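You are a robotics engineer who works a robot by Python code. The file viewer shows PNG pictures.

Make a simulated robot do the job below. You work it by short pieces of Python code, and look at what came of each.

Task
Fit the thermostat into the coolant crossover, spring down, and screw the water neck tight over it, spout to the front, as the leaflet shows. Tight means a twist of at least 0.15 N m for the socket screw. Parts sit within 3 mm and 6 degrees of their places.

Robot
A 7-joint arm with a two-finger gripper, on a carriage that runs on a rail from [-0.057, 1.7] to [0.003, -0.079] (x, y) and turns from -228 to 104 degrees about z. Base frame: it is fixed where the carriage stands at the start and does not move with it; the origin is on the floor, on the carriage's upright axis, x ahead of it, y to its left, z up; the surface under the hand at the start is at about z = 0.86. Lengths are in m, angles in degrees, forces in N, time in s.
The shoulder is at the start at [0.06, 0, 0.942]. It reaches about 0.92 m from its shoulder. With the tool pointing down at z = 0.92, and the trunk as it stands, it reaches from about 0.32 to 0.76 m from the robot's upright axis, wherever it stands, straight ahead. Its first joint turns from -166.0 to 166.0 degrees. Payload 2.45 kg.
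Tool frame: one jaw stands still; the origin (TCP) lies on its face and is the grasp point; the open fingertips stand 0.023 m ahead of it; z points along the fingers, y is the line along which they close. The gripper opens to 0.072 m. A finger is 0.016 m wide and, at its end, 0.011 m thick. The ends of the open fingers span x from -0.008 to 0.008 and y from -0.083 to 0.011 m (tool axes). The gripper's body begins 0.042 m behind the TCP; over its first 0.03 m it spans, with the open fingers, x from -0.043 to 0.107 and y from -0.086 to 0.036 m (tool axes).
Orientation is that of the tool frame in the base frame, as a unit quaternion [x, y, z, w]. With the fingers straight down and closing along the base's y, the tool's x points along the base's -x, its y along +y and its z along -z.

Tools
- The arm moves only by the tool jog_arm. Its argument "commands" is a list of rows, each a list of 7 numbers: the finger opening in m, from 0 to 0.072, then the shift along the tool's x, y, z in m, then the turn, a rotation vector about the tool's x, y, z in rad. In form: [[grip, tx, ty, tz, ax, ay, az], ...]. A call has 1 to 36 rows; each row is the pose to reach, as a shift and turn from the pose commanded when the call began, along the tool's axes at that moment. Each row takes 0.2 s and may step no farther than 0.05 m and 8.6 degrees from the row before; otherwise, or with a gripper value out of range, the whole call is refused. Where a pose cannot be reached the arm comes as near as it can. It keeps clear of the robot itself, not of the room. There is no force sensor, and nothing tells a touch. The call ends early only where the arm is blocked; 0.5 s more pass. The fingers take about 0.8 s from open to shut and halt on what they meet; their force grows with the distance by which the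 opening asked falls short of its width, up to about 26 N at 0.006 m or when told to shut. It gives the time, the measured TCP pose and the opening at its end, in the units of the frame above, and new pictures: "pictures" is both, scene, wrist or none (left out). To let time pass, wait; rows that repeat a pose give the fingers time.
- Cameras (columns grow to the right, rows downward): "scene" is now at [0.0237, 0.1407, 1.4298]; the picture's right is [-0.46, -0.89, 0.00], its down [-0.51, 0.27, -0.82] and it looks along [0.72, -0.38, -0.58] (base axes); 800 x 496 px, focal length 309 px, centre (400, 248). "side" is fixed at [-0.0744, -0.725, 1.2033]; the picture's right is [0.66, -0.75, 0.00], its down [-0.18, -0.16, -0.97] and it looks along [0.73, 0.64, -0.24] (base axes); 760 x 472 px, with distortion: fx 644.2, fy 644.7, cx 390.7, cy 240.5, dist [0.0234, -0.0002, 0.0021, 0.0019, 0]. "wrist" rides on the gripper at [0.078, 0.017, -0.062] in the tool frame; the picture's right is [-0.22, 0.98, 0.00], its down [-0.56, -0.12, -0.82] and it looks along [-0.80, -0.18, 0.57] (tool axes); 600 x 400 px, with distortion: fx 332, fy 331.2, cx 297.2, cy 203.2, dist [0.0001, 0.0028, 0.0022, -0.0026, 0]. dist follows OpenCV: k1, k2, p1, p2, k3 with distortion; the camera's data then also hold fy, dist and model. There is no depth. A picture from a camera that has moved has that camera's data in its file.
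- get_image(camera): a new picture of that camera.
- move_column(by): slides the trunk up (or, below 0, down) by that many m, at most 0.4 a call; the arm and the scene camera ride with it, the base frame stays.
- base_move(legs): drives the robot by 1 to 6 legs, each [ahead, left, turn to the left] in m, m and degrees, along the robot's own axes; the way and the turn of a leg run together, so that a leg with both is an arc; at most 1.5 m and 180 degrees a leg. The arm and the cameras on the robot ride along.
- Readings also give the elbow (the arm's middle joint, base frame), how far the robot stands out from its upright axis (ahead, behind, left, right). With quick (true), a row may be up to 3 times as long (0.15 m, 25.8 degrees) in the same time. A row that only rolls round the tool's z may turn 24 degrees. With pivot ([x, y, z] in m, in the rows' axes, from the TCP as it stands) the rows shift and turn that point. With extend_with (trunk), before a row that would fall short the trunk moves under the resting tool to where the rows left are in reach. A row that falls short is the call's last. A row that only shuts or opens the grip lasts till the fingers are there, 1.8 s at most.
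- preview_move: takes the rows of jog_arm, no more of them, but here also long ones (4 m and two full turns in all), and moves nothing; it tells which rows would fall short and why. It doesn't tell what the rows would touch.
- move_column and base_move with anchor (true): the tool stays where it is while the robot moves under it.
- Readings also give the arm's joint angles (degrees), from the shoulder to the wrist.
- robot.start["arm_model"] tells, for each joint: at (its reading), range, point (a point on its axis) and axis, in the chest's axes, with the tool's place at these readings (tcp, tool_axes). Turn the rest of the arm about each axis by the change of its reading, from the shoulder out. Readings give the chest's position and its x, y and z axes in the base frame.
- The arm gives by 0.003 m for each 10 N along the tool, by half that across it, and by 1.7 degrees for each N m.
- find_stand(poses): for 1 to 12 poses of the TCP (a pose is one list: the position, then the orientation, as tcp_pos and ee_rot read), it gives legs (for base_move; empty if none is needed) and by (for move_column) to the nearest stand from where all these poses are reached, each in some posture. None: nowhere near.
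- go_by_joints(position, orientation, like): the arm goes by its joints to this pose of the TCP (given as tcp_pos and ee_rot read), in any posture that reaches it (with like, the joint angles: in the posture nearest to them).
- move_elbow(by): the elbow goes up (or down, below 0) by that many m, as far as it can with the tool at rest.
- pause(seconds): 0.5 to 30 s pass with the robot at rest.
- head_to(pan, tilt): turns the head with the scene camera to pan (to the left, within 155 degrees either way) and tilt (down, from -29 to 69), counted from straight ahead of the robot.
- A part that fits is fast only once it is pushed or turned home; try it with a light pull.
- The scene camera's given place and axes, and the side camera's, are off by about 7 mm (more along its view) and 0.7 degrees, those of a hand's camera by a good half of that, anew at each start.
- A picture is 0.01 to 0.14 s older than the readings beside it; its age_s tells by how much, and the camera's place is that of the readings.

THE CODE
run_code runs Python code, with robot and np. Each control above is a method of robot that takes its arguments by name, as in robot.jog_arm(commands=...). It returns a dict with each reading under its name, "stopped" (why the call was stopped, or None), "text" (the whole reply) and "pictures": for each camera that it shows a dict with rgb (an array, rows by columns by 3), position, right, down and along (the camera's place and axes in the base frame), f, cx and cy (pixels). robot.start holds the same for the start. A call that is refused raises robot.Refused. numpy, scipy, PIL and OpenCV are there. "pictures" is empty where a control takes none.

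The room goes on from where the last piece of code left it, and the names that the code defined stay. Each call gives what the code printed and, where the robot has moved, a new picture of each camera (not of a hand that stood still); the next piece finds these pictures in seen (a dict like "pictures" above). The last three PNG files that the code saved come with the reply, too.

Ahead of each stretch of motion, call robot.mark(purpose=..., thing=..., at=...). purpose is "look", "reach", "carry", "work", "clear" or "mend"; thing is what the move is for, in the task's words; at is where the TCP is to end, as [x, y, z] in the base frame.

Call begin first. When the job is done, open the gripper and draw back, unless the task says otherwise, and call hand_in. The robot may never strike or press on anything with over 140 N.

Request:
begin()

```text
The code runs in /workdir/runs/start0.
time_s: 0.0
tcp_pos: [0.3997, -0.2333, 1.1661]
ee_rot: [-0.001, 1.0, 0.0, 0.0]
width: 0.0721
joint angles: [37.0, 6.9, 2.8, 88.4, -32.1, 102.1, -65.9]
elbow: [0.1308, -0.0504, 1.3443]
trunk travel left (down, up): [-0.425, 0.165]
robot x, y, heading: [-0.0012, -0.0009, 0.1]
stands out: [0.462, 0.228, 1.914, 0.32]
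chest position: [-0.0015, 0.0006, 0.9417]
chest axes: [[1.0, 0.0, 0.0], [0.0, 1.0, 0.0], [0.0, 0.0, 1.0]]
head pan, tilt: [-27.7, 35.2]
at 0 s; pictures: scene, wrist, side
```

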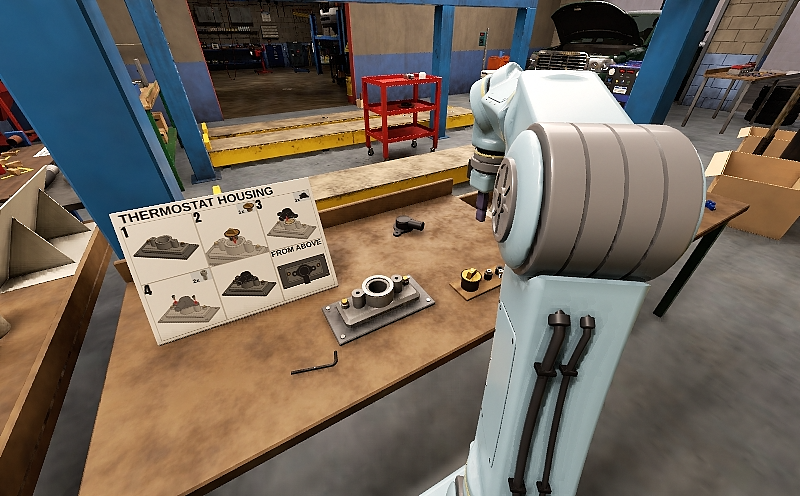

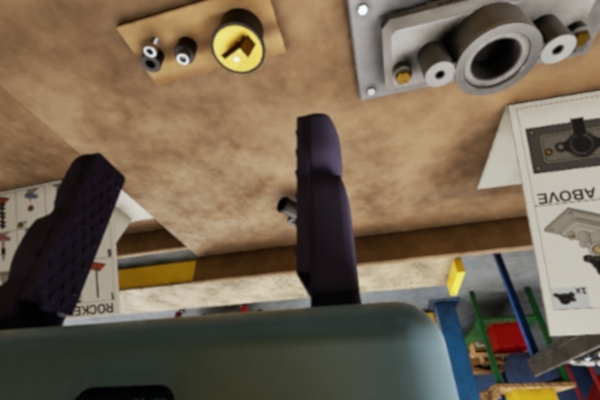

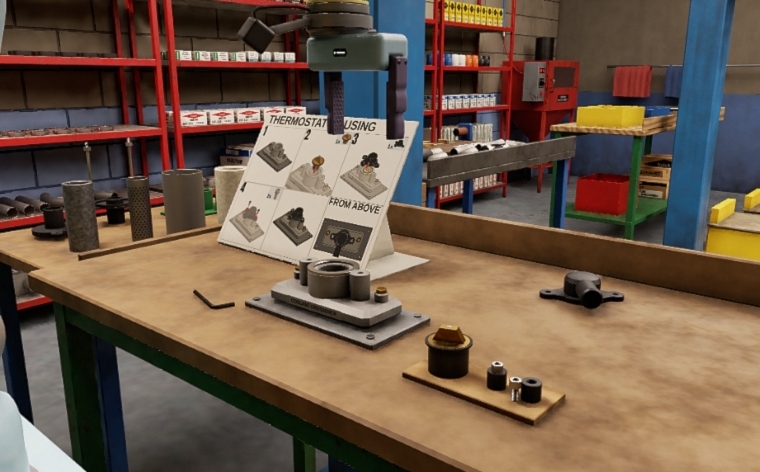

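```python
from PIL import Image
import json
s=robot.start
print(s.keys())
for k,v in s.items():
    if k!='pictures': print(k, v)
for c,p in s['pictures'].items():
    print(c,{k:v for k,v in p.items() if k!='rgb'})
def crop(rgb,box,sc,name):
    im=Image.fromarray(rgb).crop(box)
    im=im.resize((int(im.width*sc),int(im.height*sc)),Image.BICUBIC)
    im.save(name)
P=s['pictures']
crop(P['scene']['rgb'],(100,170,350,350),5,'a.png')
crop(P['side']['rgb'],(210,100,430,290),6,'b.png')
crop(P['side']['rgb'],(390,260,640,440),5,'c.png')
```

```text
dict_keys(['stopped', 'text', 'time_s', 'tcp_pos', 'ee_rot', 'width', 'joint angles', 'elbow', 'trunk travel left (down, up)', 'robot x, y, heading', 'stands out', 'chest position', 'chest axes', 'head pan, tilt', 'pictures', 'arm_model'])
stopped None
text time_s: 0.0
tcp_pos: [0.3997, -0.2333, 1.1661]
ee_rot: [-0.001, 1.0, 0.0, 0.0]
width: 0.0721
joint angles: [37.0, 6.9, 2.8, 88.4, -32.1, 102.1, -65.9]
elbow: [0.1308, -0.0504, 1.3443]
trunk travel left (down, up): [-0.425, 0.165]
robot x, y, heading: [-0.0012, -0.0009, 0.1]
stands out: [0.462, 0.228, 1.914, 0.32]
chest position: [-0.0015, 0.0006, 0.9417]
chest axes: [[1.0, 0.0, 0.0], [0.0, 1.0, 0.0], [0.0, 0.0, 1.0]]
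head pan, tilt: [-27.7, 35.2]
time_s 0.0
tcp_pos [0.3997, -0.2333, 1.1661]
ee_rot [-0.001, 1.0, 0.0, 0.0]
width 0.0721
joint angles [37.0, 6.9, 2.8, 88.4, -32.1, 102.1, -65.9]
elbow [0.1308, -0.0504, 1.3443]
trunk travel left (down, up) [-0.425, 0.165]
robot x, y, heading [-0.0012, -0.0009, 0.1]
stands out [0.462, 0.228, 1.914, 0.32]
chest position [-0.0015, 0.0006, 0.9417]
chest axes [[1.0, 0.0, 0.0], [0.0, 1.0, 0.0], [0.0, 0.0, 1.0]]
head pan, tilt [-27.7, 35.2]
arm_model {'at': [37.02, 6.95, 2.84, 88.37, -32.11, 102.13, -65.93], 'range': [[-164.0, 164.0], [-84.0, 118.0], [-147.0, 147.0], [2.0, 147.0], [-164.0, 164.0], [-164.0, 164.0], [-172.0, 172.0]], 'point': [[0.06, 0.0, -0.1684], [0.06, 0.0, 0.0], [0.0718, -0.0089, 0.1209], [0.1306, -0.0509, 0.3983], [0.2189, -0.1111, 0.4268], [0.4005, -0.2343, 0.4064], [0.4005, -0.2343, 0.3364]], 'axis': [[0.0, 0.0, -1.0], [0.6021, 0.7984, 0.0], [0.0966, -0.0728, 0.9927], [0.562, 0.8271, 0.006], [0.8239, -0.5592, -0.0925], [0.7906, 0.3532, -0.5002], [0.0, -0.0001, -1.0]], 'slides': [False, False, False, False, False, False, False], 'tcp': [0.4005, -0.2343, 0.2248], 'tool_axes': [[-1.0, 0.0, 0.0], [0.0, 1.0, -0.0001], [0.0, -0.0001, -1.0]]}
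scene {'position': array([0.0237, 0.1407, 1.4298]), 'right': array([-0.4642, -0.8857,  0.    ]), 'down': array([-0.5112,  0.2679, -0.8167]), 'along': array([ 0.7233, -0.3791, -0.5771]), 'f': 309.0, 'cx': 400.0, 'cy': 248.0, 'age_s': 0.113}
wrist {'position': array([ 0.3224, -0.2168,  1.2298]), 'right': array([2.178e-01, 9.760e-01, 4.000e-04]), 'down': array([ 0.5594, -0.1252,  0.8194]), 'along': array([ 0.7998, -0.1782, -0.5733]), 'f': 332.0, 'cx': 297.2, 'cy': 203.2, 'fy': 331.2, 'dist': array([ 0.0001,  0.0028,  0.0022, -0.0026,  0.    ]), 'model': 'radial', 'age_s': 0.118}
side {'position': array([-0.0744, -0.725 ,  1.2033]), 'right': array([ 0.6615, -0.7499,  0.    ]), 'down': array([-0.1836, -0.1619, -0.9696]), 'along': array([ 0.7271,  0.6414, -0.2448]), 'f': 644.2, 'cx': 390.7, 'cy': 240.5, 'fy': 644.7, 'dist': array([ 0.0234, -0.0002,  0.0021,  0.0019,  0.    ]), 'model': 'radial', 'age_s': 0.117}
at 0 s; pictures: a.png, b.png, c.png
```

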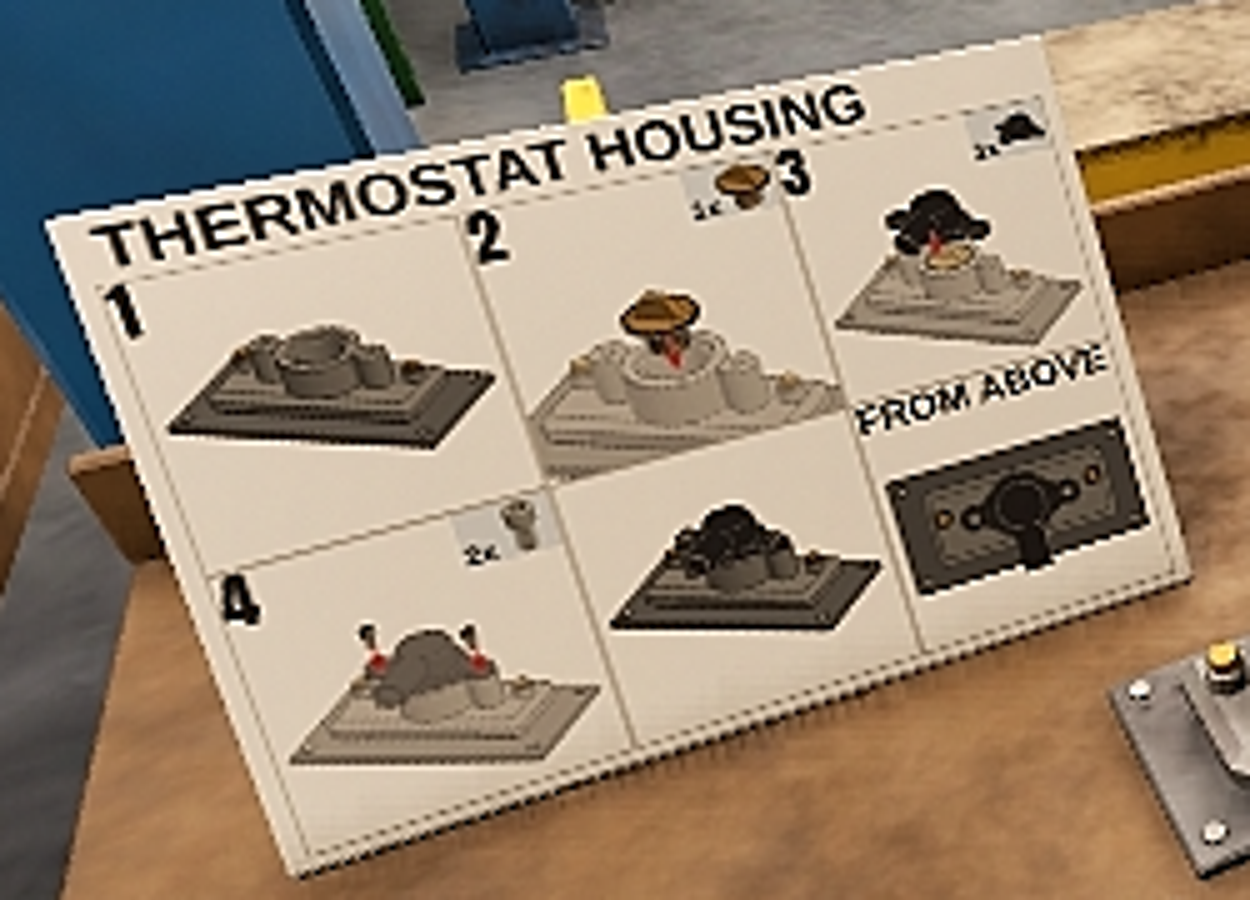

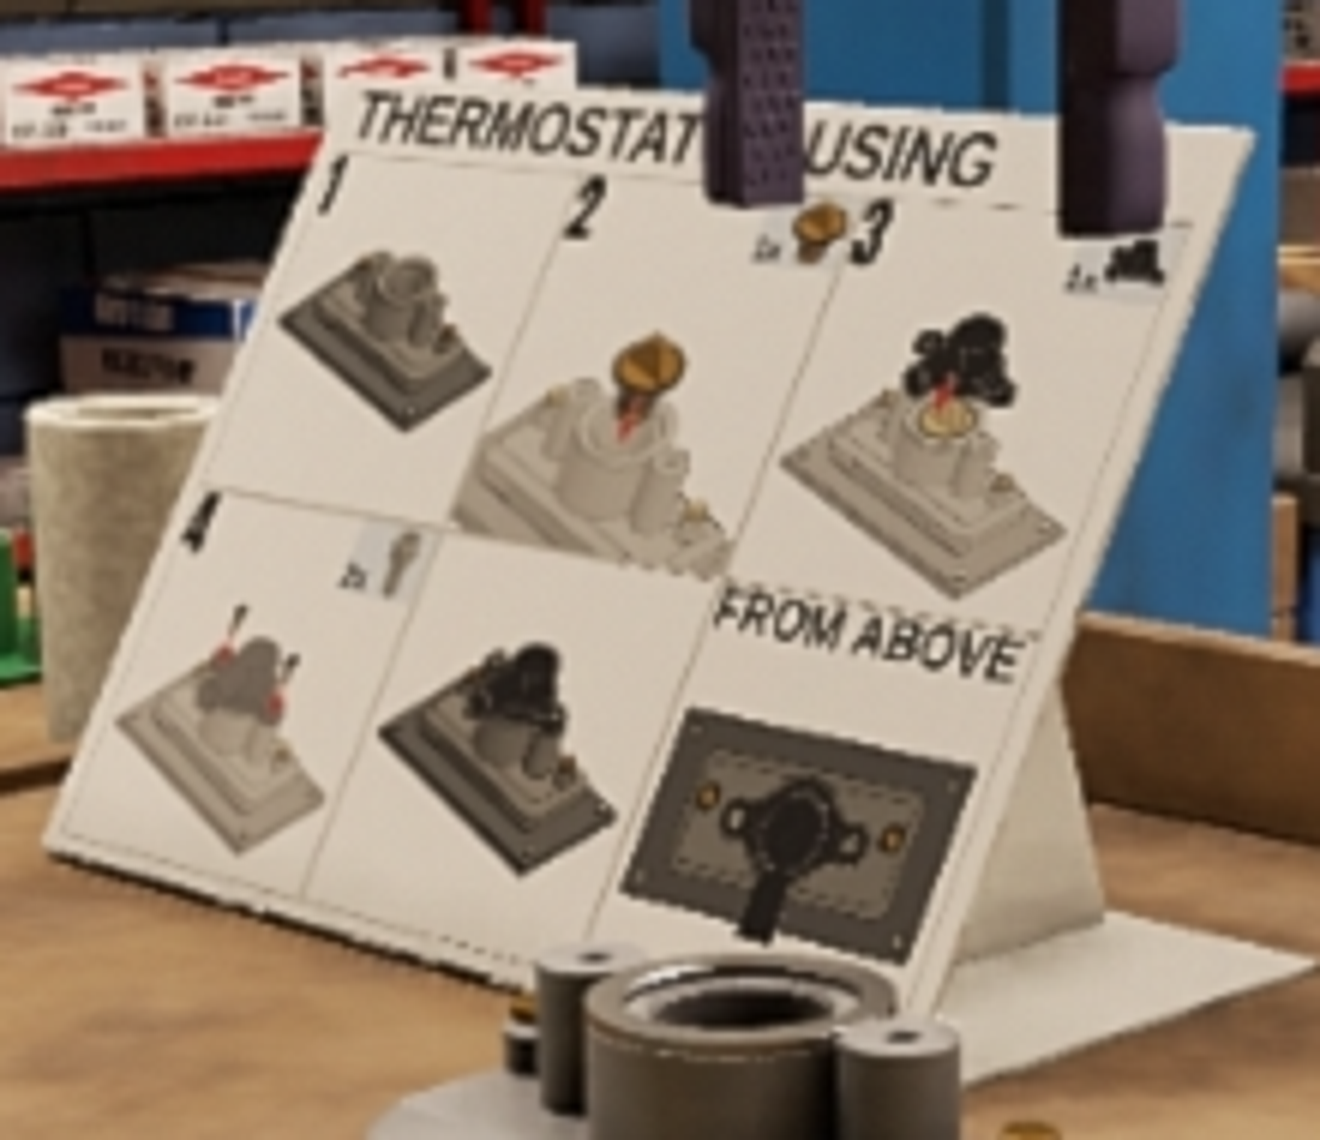

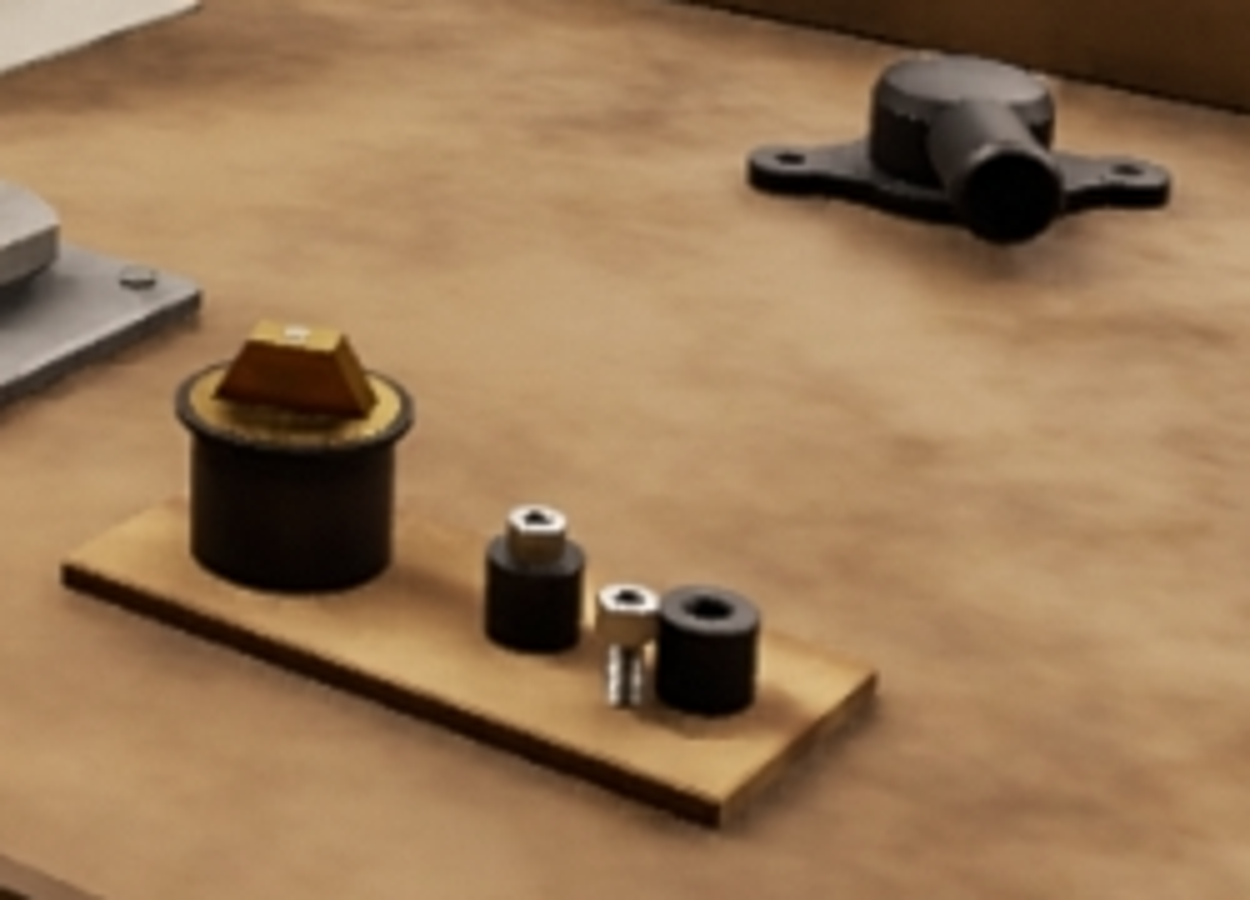

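```python
def avg(cam,n=6):
    ims=[]
    for i in range(n):
        r=robot.get_image(camera=cam)
        p=r['pictures'][cam]
        ims.append(p['rgb'].astype(float))
    q=dict(p); q['rgb']=np.clip(np.mean(ims,0)+.5,0,255).astype(np.uint8)
    return q
S0={c:avg(c) for c in ['scene','side','wrist']}
crop(S0['scene']['rgb'],(280,200,520,390),6,'a.png')
crop(S0['wrist']['rgb'],(100,0,300,100),7,'b.png')
crop(S0['wrist']['rgb'],(340,0,600,130),6,'c.png')
```

```text
at 0 s; pictures: a.png, b.png, c.png
```

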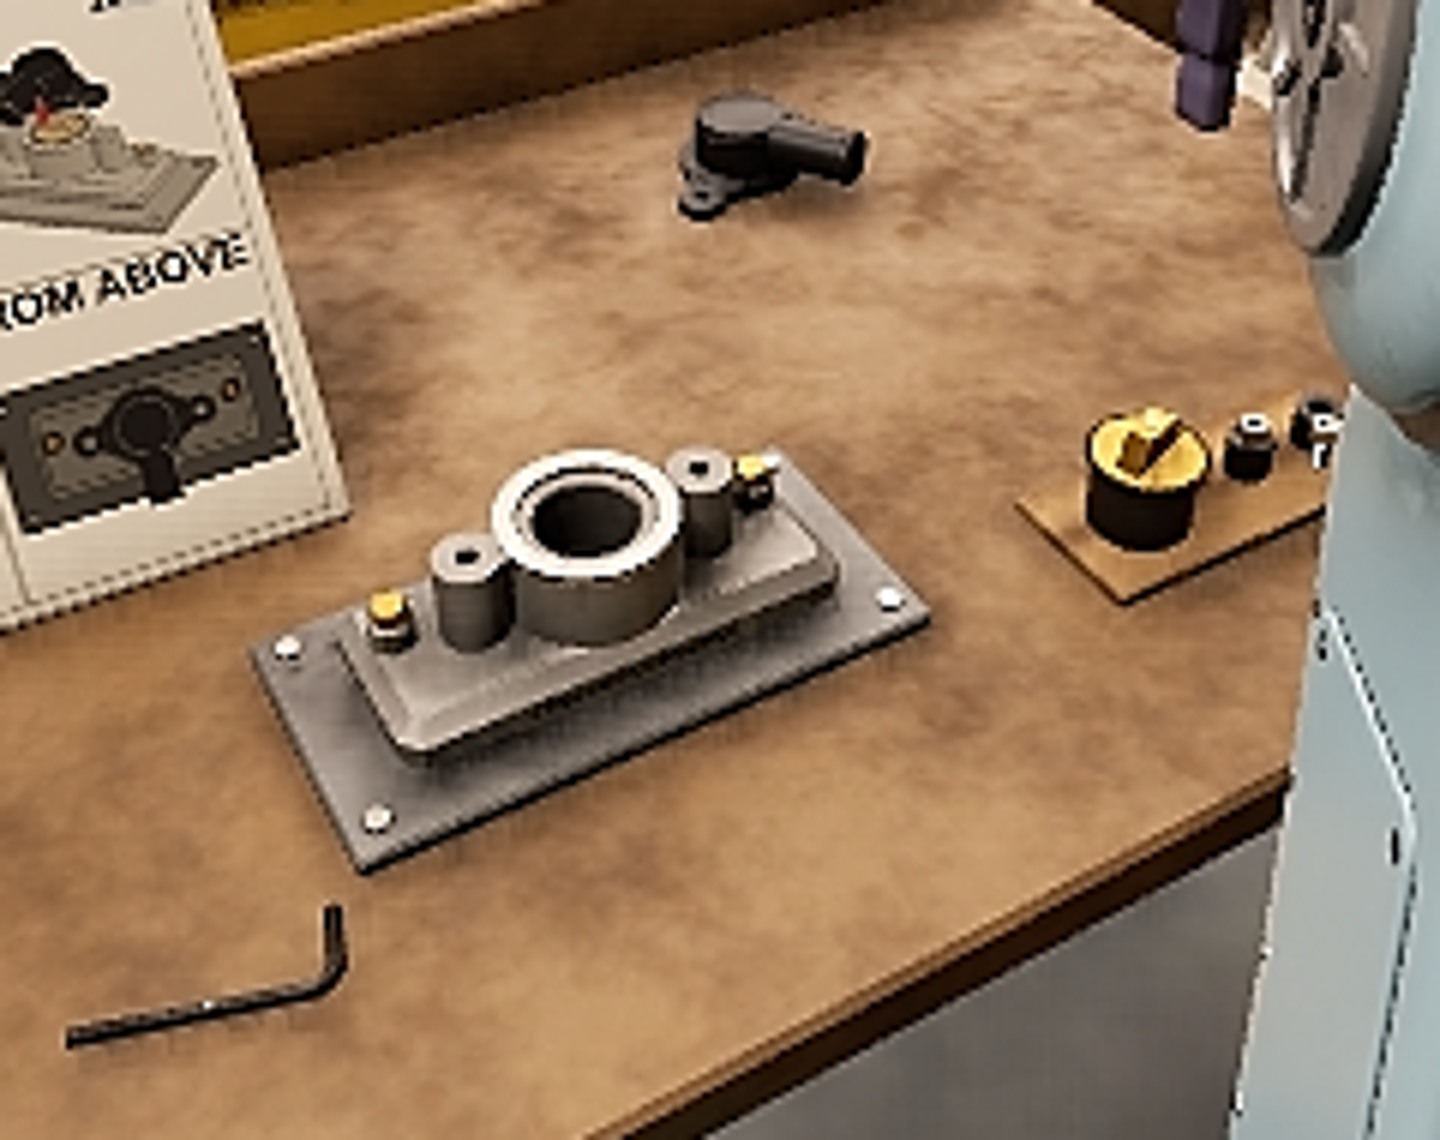

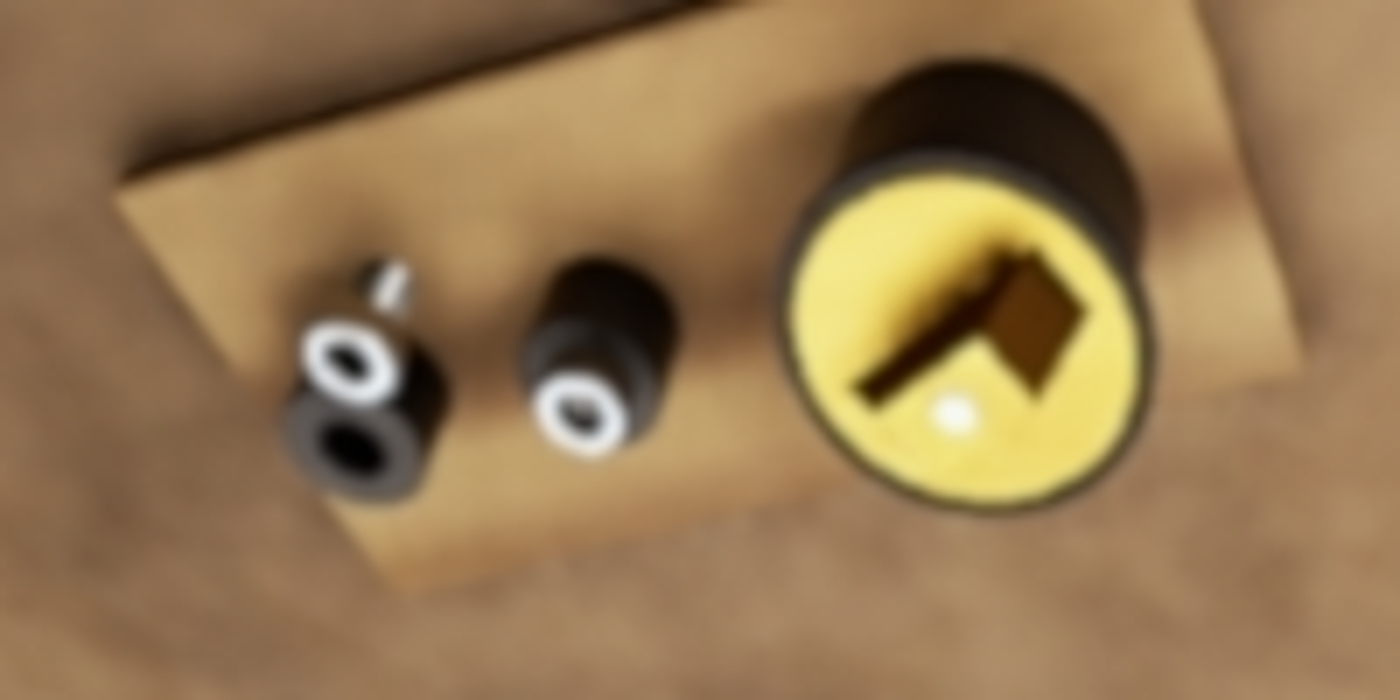

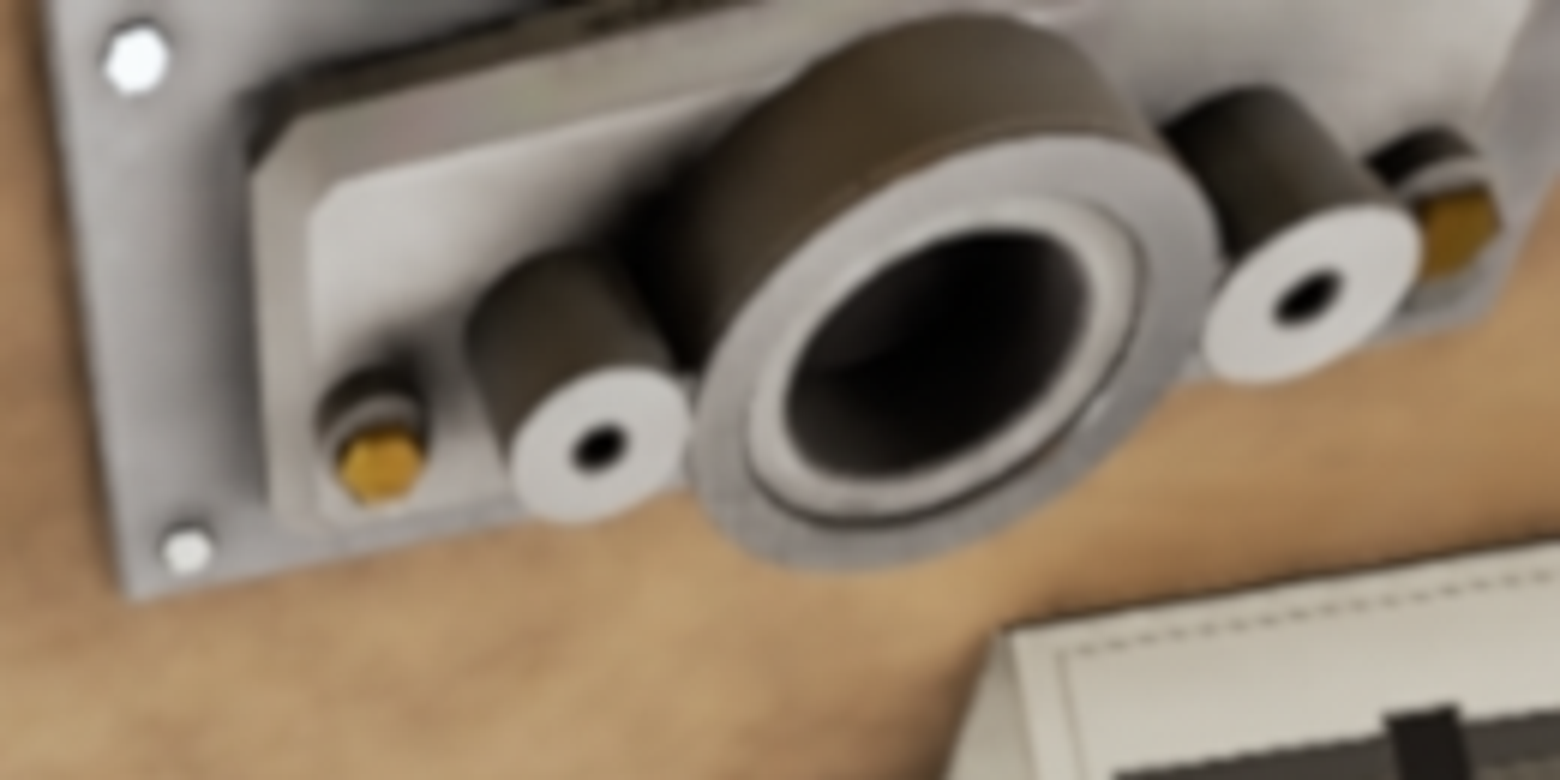

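```python
crop(S0['side']['rgb'],(180,240,440,360),6,'a.png')
crop(S0['side']['rgb'],(400,310,580,430),8,'b.png')
crop(S0['side']['rgb'],(530,260,640,320),12,'c.png')
```

```text
at 0 s; pictures: a.png, b.png, c.png
```

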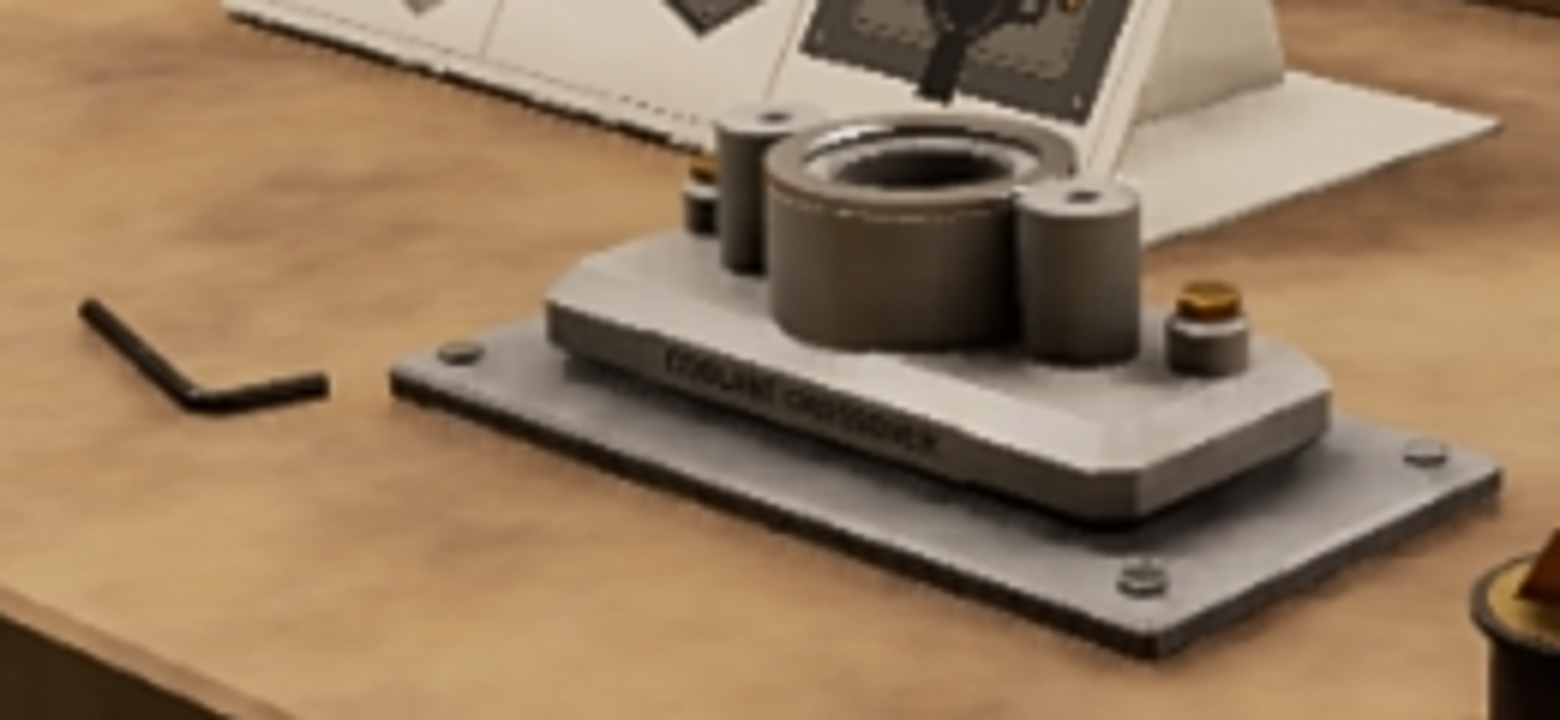

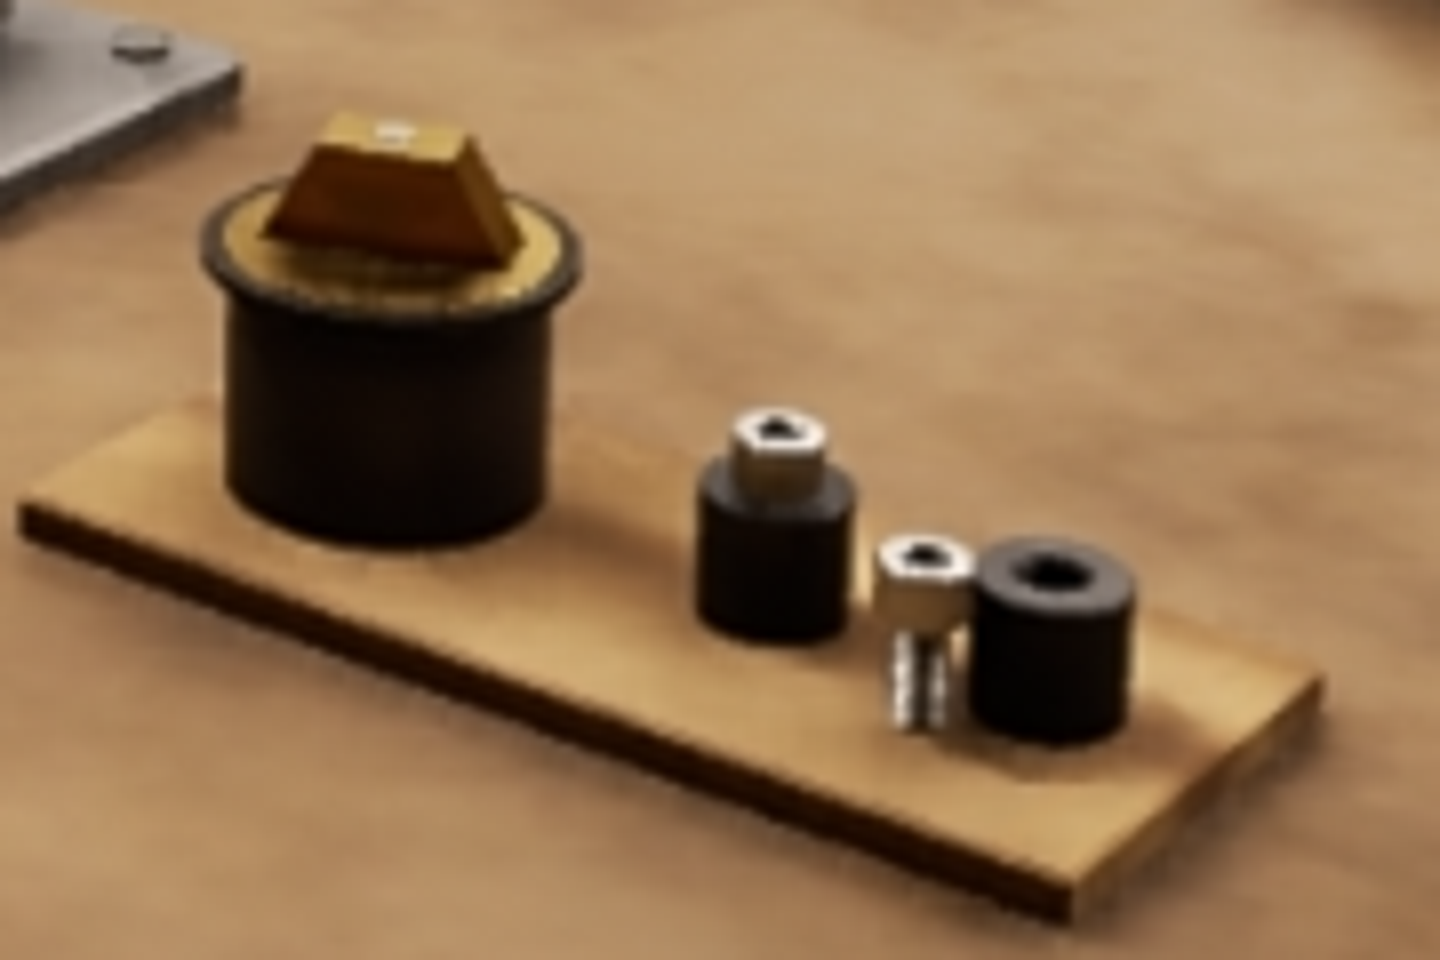

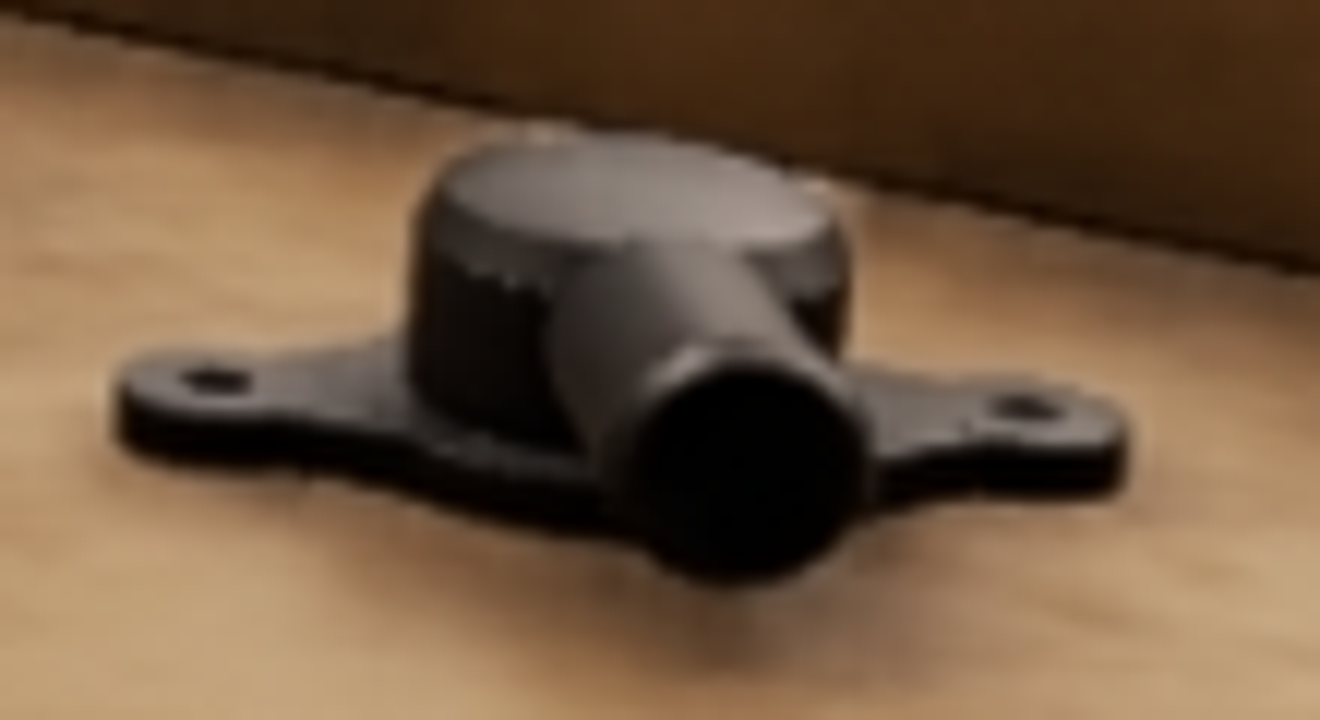

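```python
import cv2
from scipy.spatial.transform import Rotation as Rot
from scipy.optimize import least_squares
np.set_printoptions(precision=4,suppress=True,linewidth=150)
def camR(p): 
    M=np.array([p['right'],p['down'],p['along']]).T
    U,_,Vt=np.linalg.svd(M); return U@Vt
def projc(p,Xc):
    Xc=np.atleast_2d(Xc)
    x=Xc[:,0]/Xc[:,2]; y=Xc[:,1]/Xc[:,2]
    if 'dist' in p:
        k1,k2,p1,p2,k3=p['dist']; r2=x*x+y*y; k=1+k1*r2+k2*r2**2+k3*r2**3
        x,y=x*k+2*p1*x*y+p2*(r2+2*x*x), y*k+p1*(r2+2*y*y)+2*p2*x*y
    return np.c_[p['cx']+p['f']*x, p['cy']+p.get('fy',p['f'])*y]
CAL={'scene':np.zeros(6),'side':np.zeros(6),'wrist':np.zeros(6)}
def campose(p,cam,c=None):
    c=CAL[cam] if c is None else c
    R=camR(p); return np.array(p['position'])+R@c[:3], R@Rot.from_rotvec(c[3:]).as_matrix()
def proj(p,cam,X,c=None):
    t,R=campose(p,cam,c); return projc(p,(np.atleast_2d(X)-t)@R)
def ray(p,cam,uv,c=None):
    t,R=campose(p,cam,c)
    K=np.array([[p['f'],0,p['cx']],[0,p.get('fy',p['f']),p['cy']],[0,0,1.]])
    n=cv2.undistortPoints(np.array(uv,float).reshape(-1,1,2),K,np.array(p.get('dist',np.zeros(5)),float)).reshape(-1,2)
    d=np.c_[n,np.ones(len(n))]@R.T
    return t,d/np.linalg.norm(d,axis=1)[:,None]
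def onz(p,cam,uv,z,c=None):
    t,d=ray(p,cam,uv,c); return (t+d*((z-t[2])/d[:,2])[:,None]).squeeze()
VIEWS={'sc0':(S0['scene'],'scene'),'sd0':(S0['side'],'side'),'w0':(S0['wrist'],'wrist')}
OBS=[]
def add(view,org,sc,d,sig=0.5):
    for k,(U,V) in d.items(): OBS.append((view,k,np.array([org[0]+U/sc,org[1]+V/sc]),sig))
add('sd0',(180,240),6,dict(holeL=(772,118),holeR=(1081,196),bFL=(460,350),bFR=(1142,577),bBR=(1426,451),plugR=(1209,293),cFR=(1155,636),cFL=(392,370),cBR=(1502,468),keyL=(88,307),keyS=(325,383),keyB=(197,403)))
add('sd0',(400,310),8,dict(pin=(395,131),sA=(778,429),sB=(924,555),hB=(1053,572),tFR=(1072,882),tFL=(20,505),tBR=(1323,676)))
add('sd0',(530,260),12,dict(nL=(215,380),dome=(632,190),spout=(748,470)))
add('sc0',(280,200),6,dict(holeL=(465,556),holeR=(698,468),bFL=(376,818),bFR=(889,598),bBR=(771,462),plugR=(751,466),cFL=(364,868),cFR=(930,612),keyL=(68,1038),keyS=(333,907),keyB=(330,985),pin=(1155,417),sA=(1254,425),sB=(1325,425),tFL=(1124,600),tBL=(1017,503),nL=(703,196),dome=(735,115),spout=(855,157)))
add('w0',(100,0),7,dict(sB=(349,361),sA=(581,413),hB=(353,446),pin=(954,414),tFR=(115,195),tBR=(405,595),tBL=(1305,370)))
add('w0',(340,0),6,dict(holeR=(599,447),holeL=(1308,297),bFR=(137,62),bBR=(187,550),plugR=(379,465),cBR=(130,600)))
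def tri(obs):
    A=np.zeros((3,3));b=np.zeros(3)
    for v,k,uv,s in obs:
        t,d=ray(*VIEWS[v],uv); d=d[0]; M=np.eye(3)-np.outer(d,d); A+=M; b+=M@t
    return np.linalg.solve(A,b)
def BA(extra=None,verbose=True):
    names=sorted({o[1] for o in OBS if sum(q[1]==o[1] for q in OBS)>1})
    X0=np.array([tri([o for o in OBS if o[1]==n]) for n in names])
    cams=['scene','side','wrist']
    pri={'scene':[.005,.005,.008,.008,.008,.008],'side':[.005,.005,.008,.008,.008,.008],'wrist':[.003,.003,.004,.005,.005,.005]}
    def un(x): return {c:x[6*i:6*i+6] for i,c in enumerate(cams)},dict(zip(names,x[18:].reshape(-1,3)))
    def f(x):
        C,X=un(x); r=[]
        for v,k,uv,s in OBS:
            if k in X:
                p,c=VIEWS[v]; r+=list((proj(p,c,X[k],C[c])[0]-uv)/s)
        for c in cams: r+=list(C[c]/pri[c])
        if extra: r+=list(extra(C,X))
        return np.array(r)
    x0=np.r_[np.concatenate([CAL[c] for c in cams]),X0.ravel()]
    so=least_squares(f,x0,x_scale=0.001,loss='soft_l1',f_scale=2)
    C,X=un(so.x)
    cov=np.linalg.inv(so.jac.T@so.jac); sd=np.sqrt(np.diag(cov))
    if verbose:
        for i,c in enumerate(cams): print(c,C[c],sd[6*i:6*i+6])
        for i,n in enumerate(names):
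            print(n,X[n],sd[18+3*i:21+3*i],[ (o[0],np.round(proj(*VIEWS[o[0]],X[n],C[VIEWS[o[0]][1]])[0]-o[2],1).tolist()) for o in OBS if o[1]==n])
    return C,X
def ex(C,X):
    r=[(X['holeL'][2]-X['holeR'][2])/.0002,(X['bFL'][2]-X['bFR'][2])/.0003,(X['bBR'][2]-X['bFR'][2])/.0003,(X['tFL'][2]-X['tFR'][2])/.0005,(X['tBR'][2]-X['tFR'][2])/.0005,(X['keyL'][2]-X['keyS'][2])/.0005,(X['keyB'][2]-X['keyS'][2])/.0005]
    return r
C,X=BA(ex); CAL.update(C)
```

```text
scene [ 0.0001 -0.0014 -0.001   0.0074 -0.      0.0057] [0.0041 0.0036 0.0055 0.0046 0.0051 0.0042]
side [ 0.0002  0.0008  0.0009 -0.0003 -0.0033 -0.0051] [0.0038 0.0037 0.0064 0.004  0.0043 0.0033]
wrist [ 0.0001 -0.0003 -0.0002  0.0025  0.0003  0.0014] [0.0027 0.0026 0.0034 0.0045 0.0043 0.0034]
bBR [ 0.5948 -0.1824  0.8763] [0.0051 0.0032 0.0048] [('sd0', [-0.1, -0.2]), ('sc0', [-0.8, 0.3]), ('w0', [-0.4, -0.1])]
bFL [0.4855 0.0441 0.8763] [0.0045 0.0041 0.0048] [('sd0', [0.0, -0.1]), ('sc0', [0.0, 0.1])]
bFR [ 0.4942 -0.1859  0.8763] [0.0043 0.003  0.0048] [('sd0', [0.3, -0.1]), ('sc0', [0.0, -0.1]), ('w0', [0.1, -0.2])]
cBR [ 0.6096 -0.194   0.8707] [0.0053 0.0032 0.005 ] [('sd0', [0.1, -0.1]), ('w0', [0.0, -0.1])]
cFL [0.4714 0.0544 0.8717] [0.0045 0.0042 0.0049] [('sd0', [-0.2, 0.2]), ('sc0', [-0.1, -0.5])]
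cFR [ 0.4832 -0.1998  0.8702] [0.0043 0.0031 0.0047] [('sd0', [0.1, -0.1]), ('sc0', [0.0, 0.2])]
dome [ 0.8533 -0.3048  0.9006] [0.0082 0.0039 0.0054] [('sd0', [-0.1, 0.2]), ('sc0', [0.0, -0.4])]
hB [ 0.4934 -0.4205  0.8912] [0.0043 0.0035 0.0045] [('sd0', [-0.1, 0.1]), ('w0', [-0.1, 0.2])]
holeL [ 0.5382 -0.0173  0.9379] [0.0046 0.0037 0.0043] [('sd0', [0.1, -0.1]), ('sc0', [0.0, 0.0]), ('w0', [0.0, -0.0])]
holeR [ 0.542  -0.1208  0.9379] [0.0046 0.0031 0.0043] [('sd0', [-0.1, 0.1]), ('sc0', [0.1, 0.0]), ('w0', [0.0, 0.1])]
keyB [0.4318 0.0805 0.8677] [0.0042 0.0043 0.005 ] [('sd0', [0.0, -0.0]), ('sc0', [0.0, 0.0])]
keyL [0.4538 0.1652 0.8678] [0.0046 0.0051 0.005 ] [('sd0', [0.0, 0.2]), ('sc0', [-0.1, -0.0])]
keyS [0.462  0.0695 0.8677] [0.0044 0.0043 0.005 ] [('sd0', [-0.0, -0.1]), ('sc0', [0.1, 0.0])]
nL [ 0.8184 -0.2655  0.8743] [0.0078 0.0038 0.0055] [('sd0', [-0.0, 0.0]), ('sc0', [0.0, -0.0])]
pin [ 0.4896 -0.3148  0.926 ] [0.0041 0.003  0.0042] [('sd0', [0.0, -0.1]), ('sc0', [-0.2, 0.7]), ('w0', [-0.1, 0.1])]
plugR [ 0.552  -0.152   0.9187] [0.0047 0.0031 0.0045] [('sd0', [-0.1, 0.2]), ('sc0', [0.4, 0.1]), ('w0', [0.1, 0.2])]
sA [ 0.492  -0.3787  0.8989] [0.0042 0.0033 0.0044] [('sd0', [-0.1, 0.1]), ('sc0', [0.1, -0.4]), ('w0', [0.0, -0.0])]
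sB [ 0.4783 -0.4101  0.8958] [0.0042 0.0034 0.0045] [('sd0', [-0.0, 0.0]), ('sc0', [0.3, -0.1]), ('w0', [0.1, 0.0])]
spout [ 0.7928 -0.3499  0.8887] [0.0075 0.0039 0.0053] [('sd0', [0.0, -0.1]), ('sc0', [-0.0, 0.2])]
tBL [ 0.5265 -0.2744  0.868 ] [0.005  0.0031 0.0059] [('sc0', [-0.3, -0.2]), ('w0', [-0.1, -0.1])]
tBR [ 0.5321 -0.4411  0.8693] [0.0046 0.0037 0.0047] [('sd0', [0.1, -0.5]), ('w0', [-0.1, -0.2])]
tFL [ 0.4511 -0.2776  0.8695] [0.004  0.0031 0.0047] [('sd0', [0.0, -0.1]), ('sc0', [0.1, 0.0])]
tFR [ 0.4586 -0.4445  0.8696] [0.0041 0.0036 0.0047] [('sd0', [0.0, 0.4]), ('w0', [0.2, 0.0])]
at 0 s; pictures: none, as the robot has not moved
```

```python
from PIL import ImageDraw
def pose(r): return np.array(r['tcp_pos'],float), Rot.from_quat(r['ee_rot']).as_matrix()
def show(p,cam,box,sc,name,lines=(),pts=(),gam=1.0,c=None):
    rgb=p['rgb']
    if gam!=1: rgb=(255*(rgb/255.)**gam).astype(np.uint8)
    im=Image.fromarray(rgb).crop(box); im=im.resize((int(im.width*sc),int(im.height*sc)),Image.BICUBIC)
    d=ImageDraw.Draw(im); cols=['red','lime','cyan','magenta','yellow','orange']
    for i,L in enumerate(lines):
        uv=(proj(p,cam,np.array(L),c)-box[:2])*sc
        d.line([tuple(a) for a in uv],fill=cols[i%6],width=1)
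    for i,q in enumerate(pts):
        u,v=(proj(p,cam,np.array(q),c)[0]-box[:2])*sc
        d.line([(u-6,v),(u+6,v)],fill='red');d.line([(u,v-6),(u,v+6)],fill='red')
    im.save(name)
def fing(p,R,w):
    out=[]
    for y0,y1 in [(0,.011),(-w,-w-.011)]:
        for z in [0.023,0]:
            out.append(p+np.array([[-.008,y0,z],[.008,y0,z],[.008,y1,z],[-.008,y1,z],[-.008,y0,z]])@R.T)
    return out
p0,R0=pose(s)
L=fing(p0,R0,.072)
bx=[p0+np.array([[-.043,-.086,z],[.107,-.086,z],[.107,.036,z],[-.043,.036,z],[-.043,-.086,z]])@R0.T for z in (-.042,-.072)]
show(S0['side'],'side',(220,0,440,150),7,'a.png',L+bx,gam=0.7)
show(S0['wrist'],'wrist',(0,90,420,340),3.6,'b.png',L,gam=0.6)
show(S0['scene'],'scene',(440,50,560,240),6,'c.png',L,gam=0.7)
```

```text
at 0 s; pictures: a.png, b.png, c.png
```

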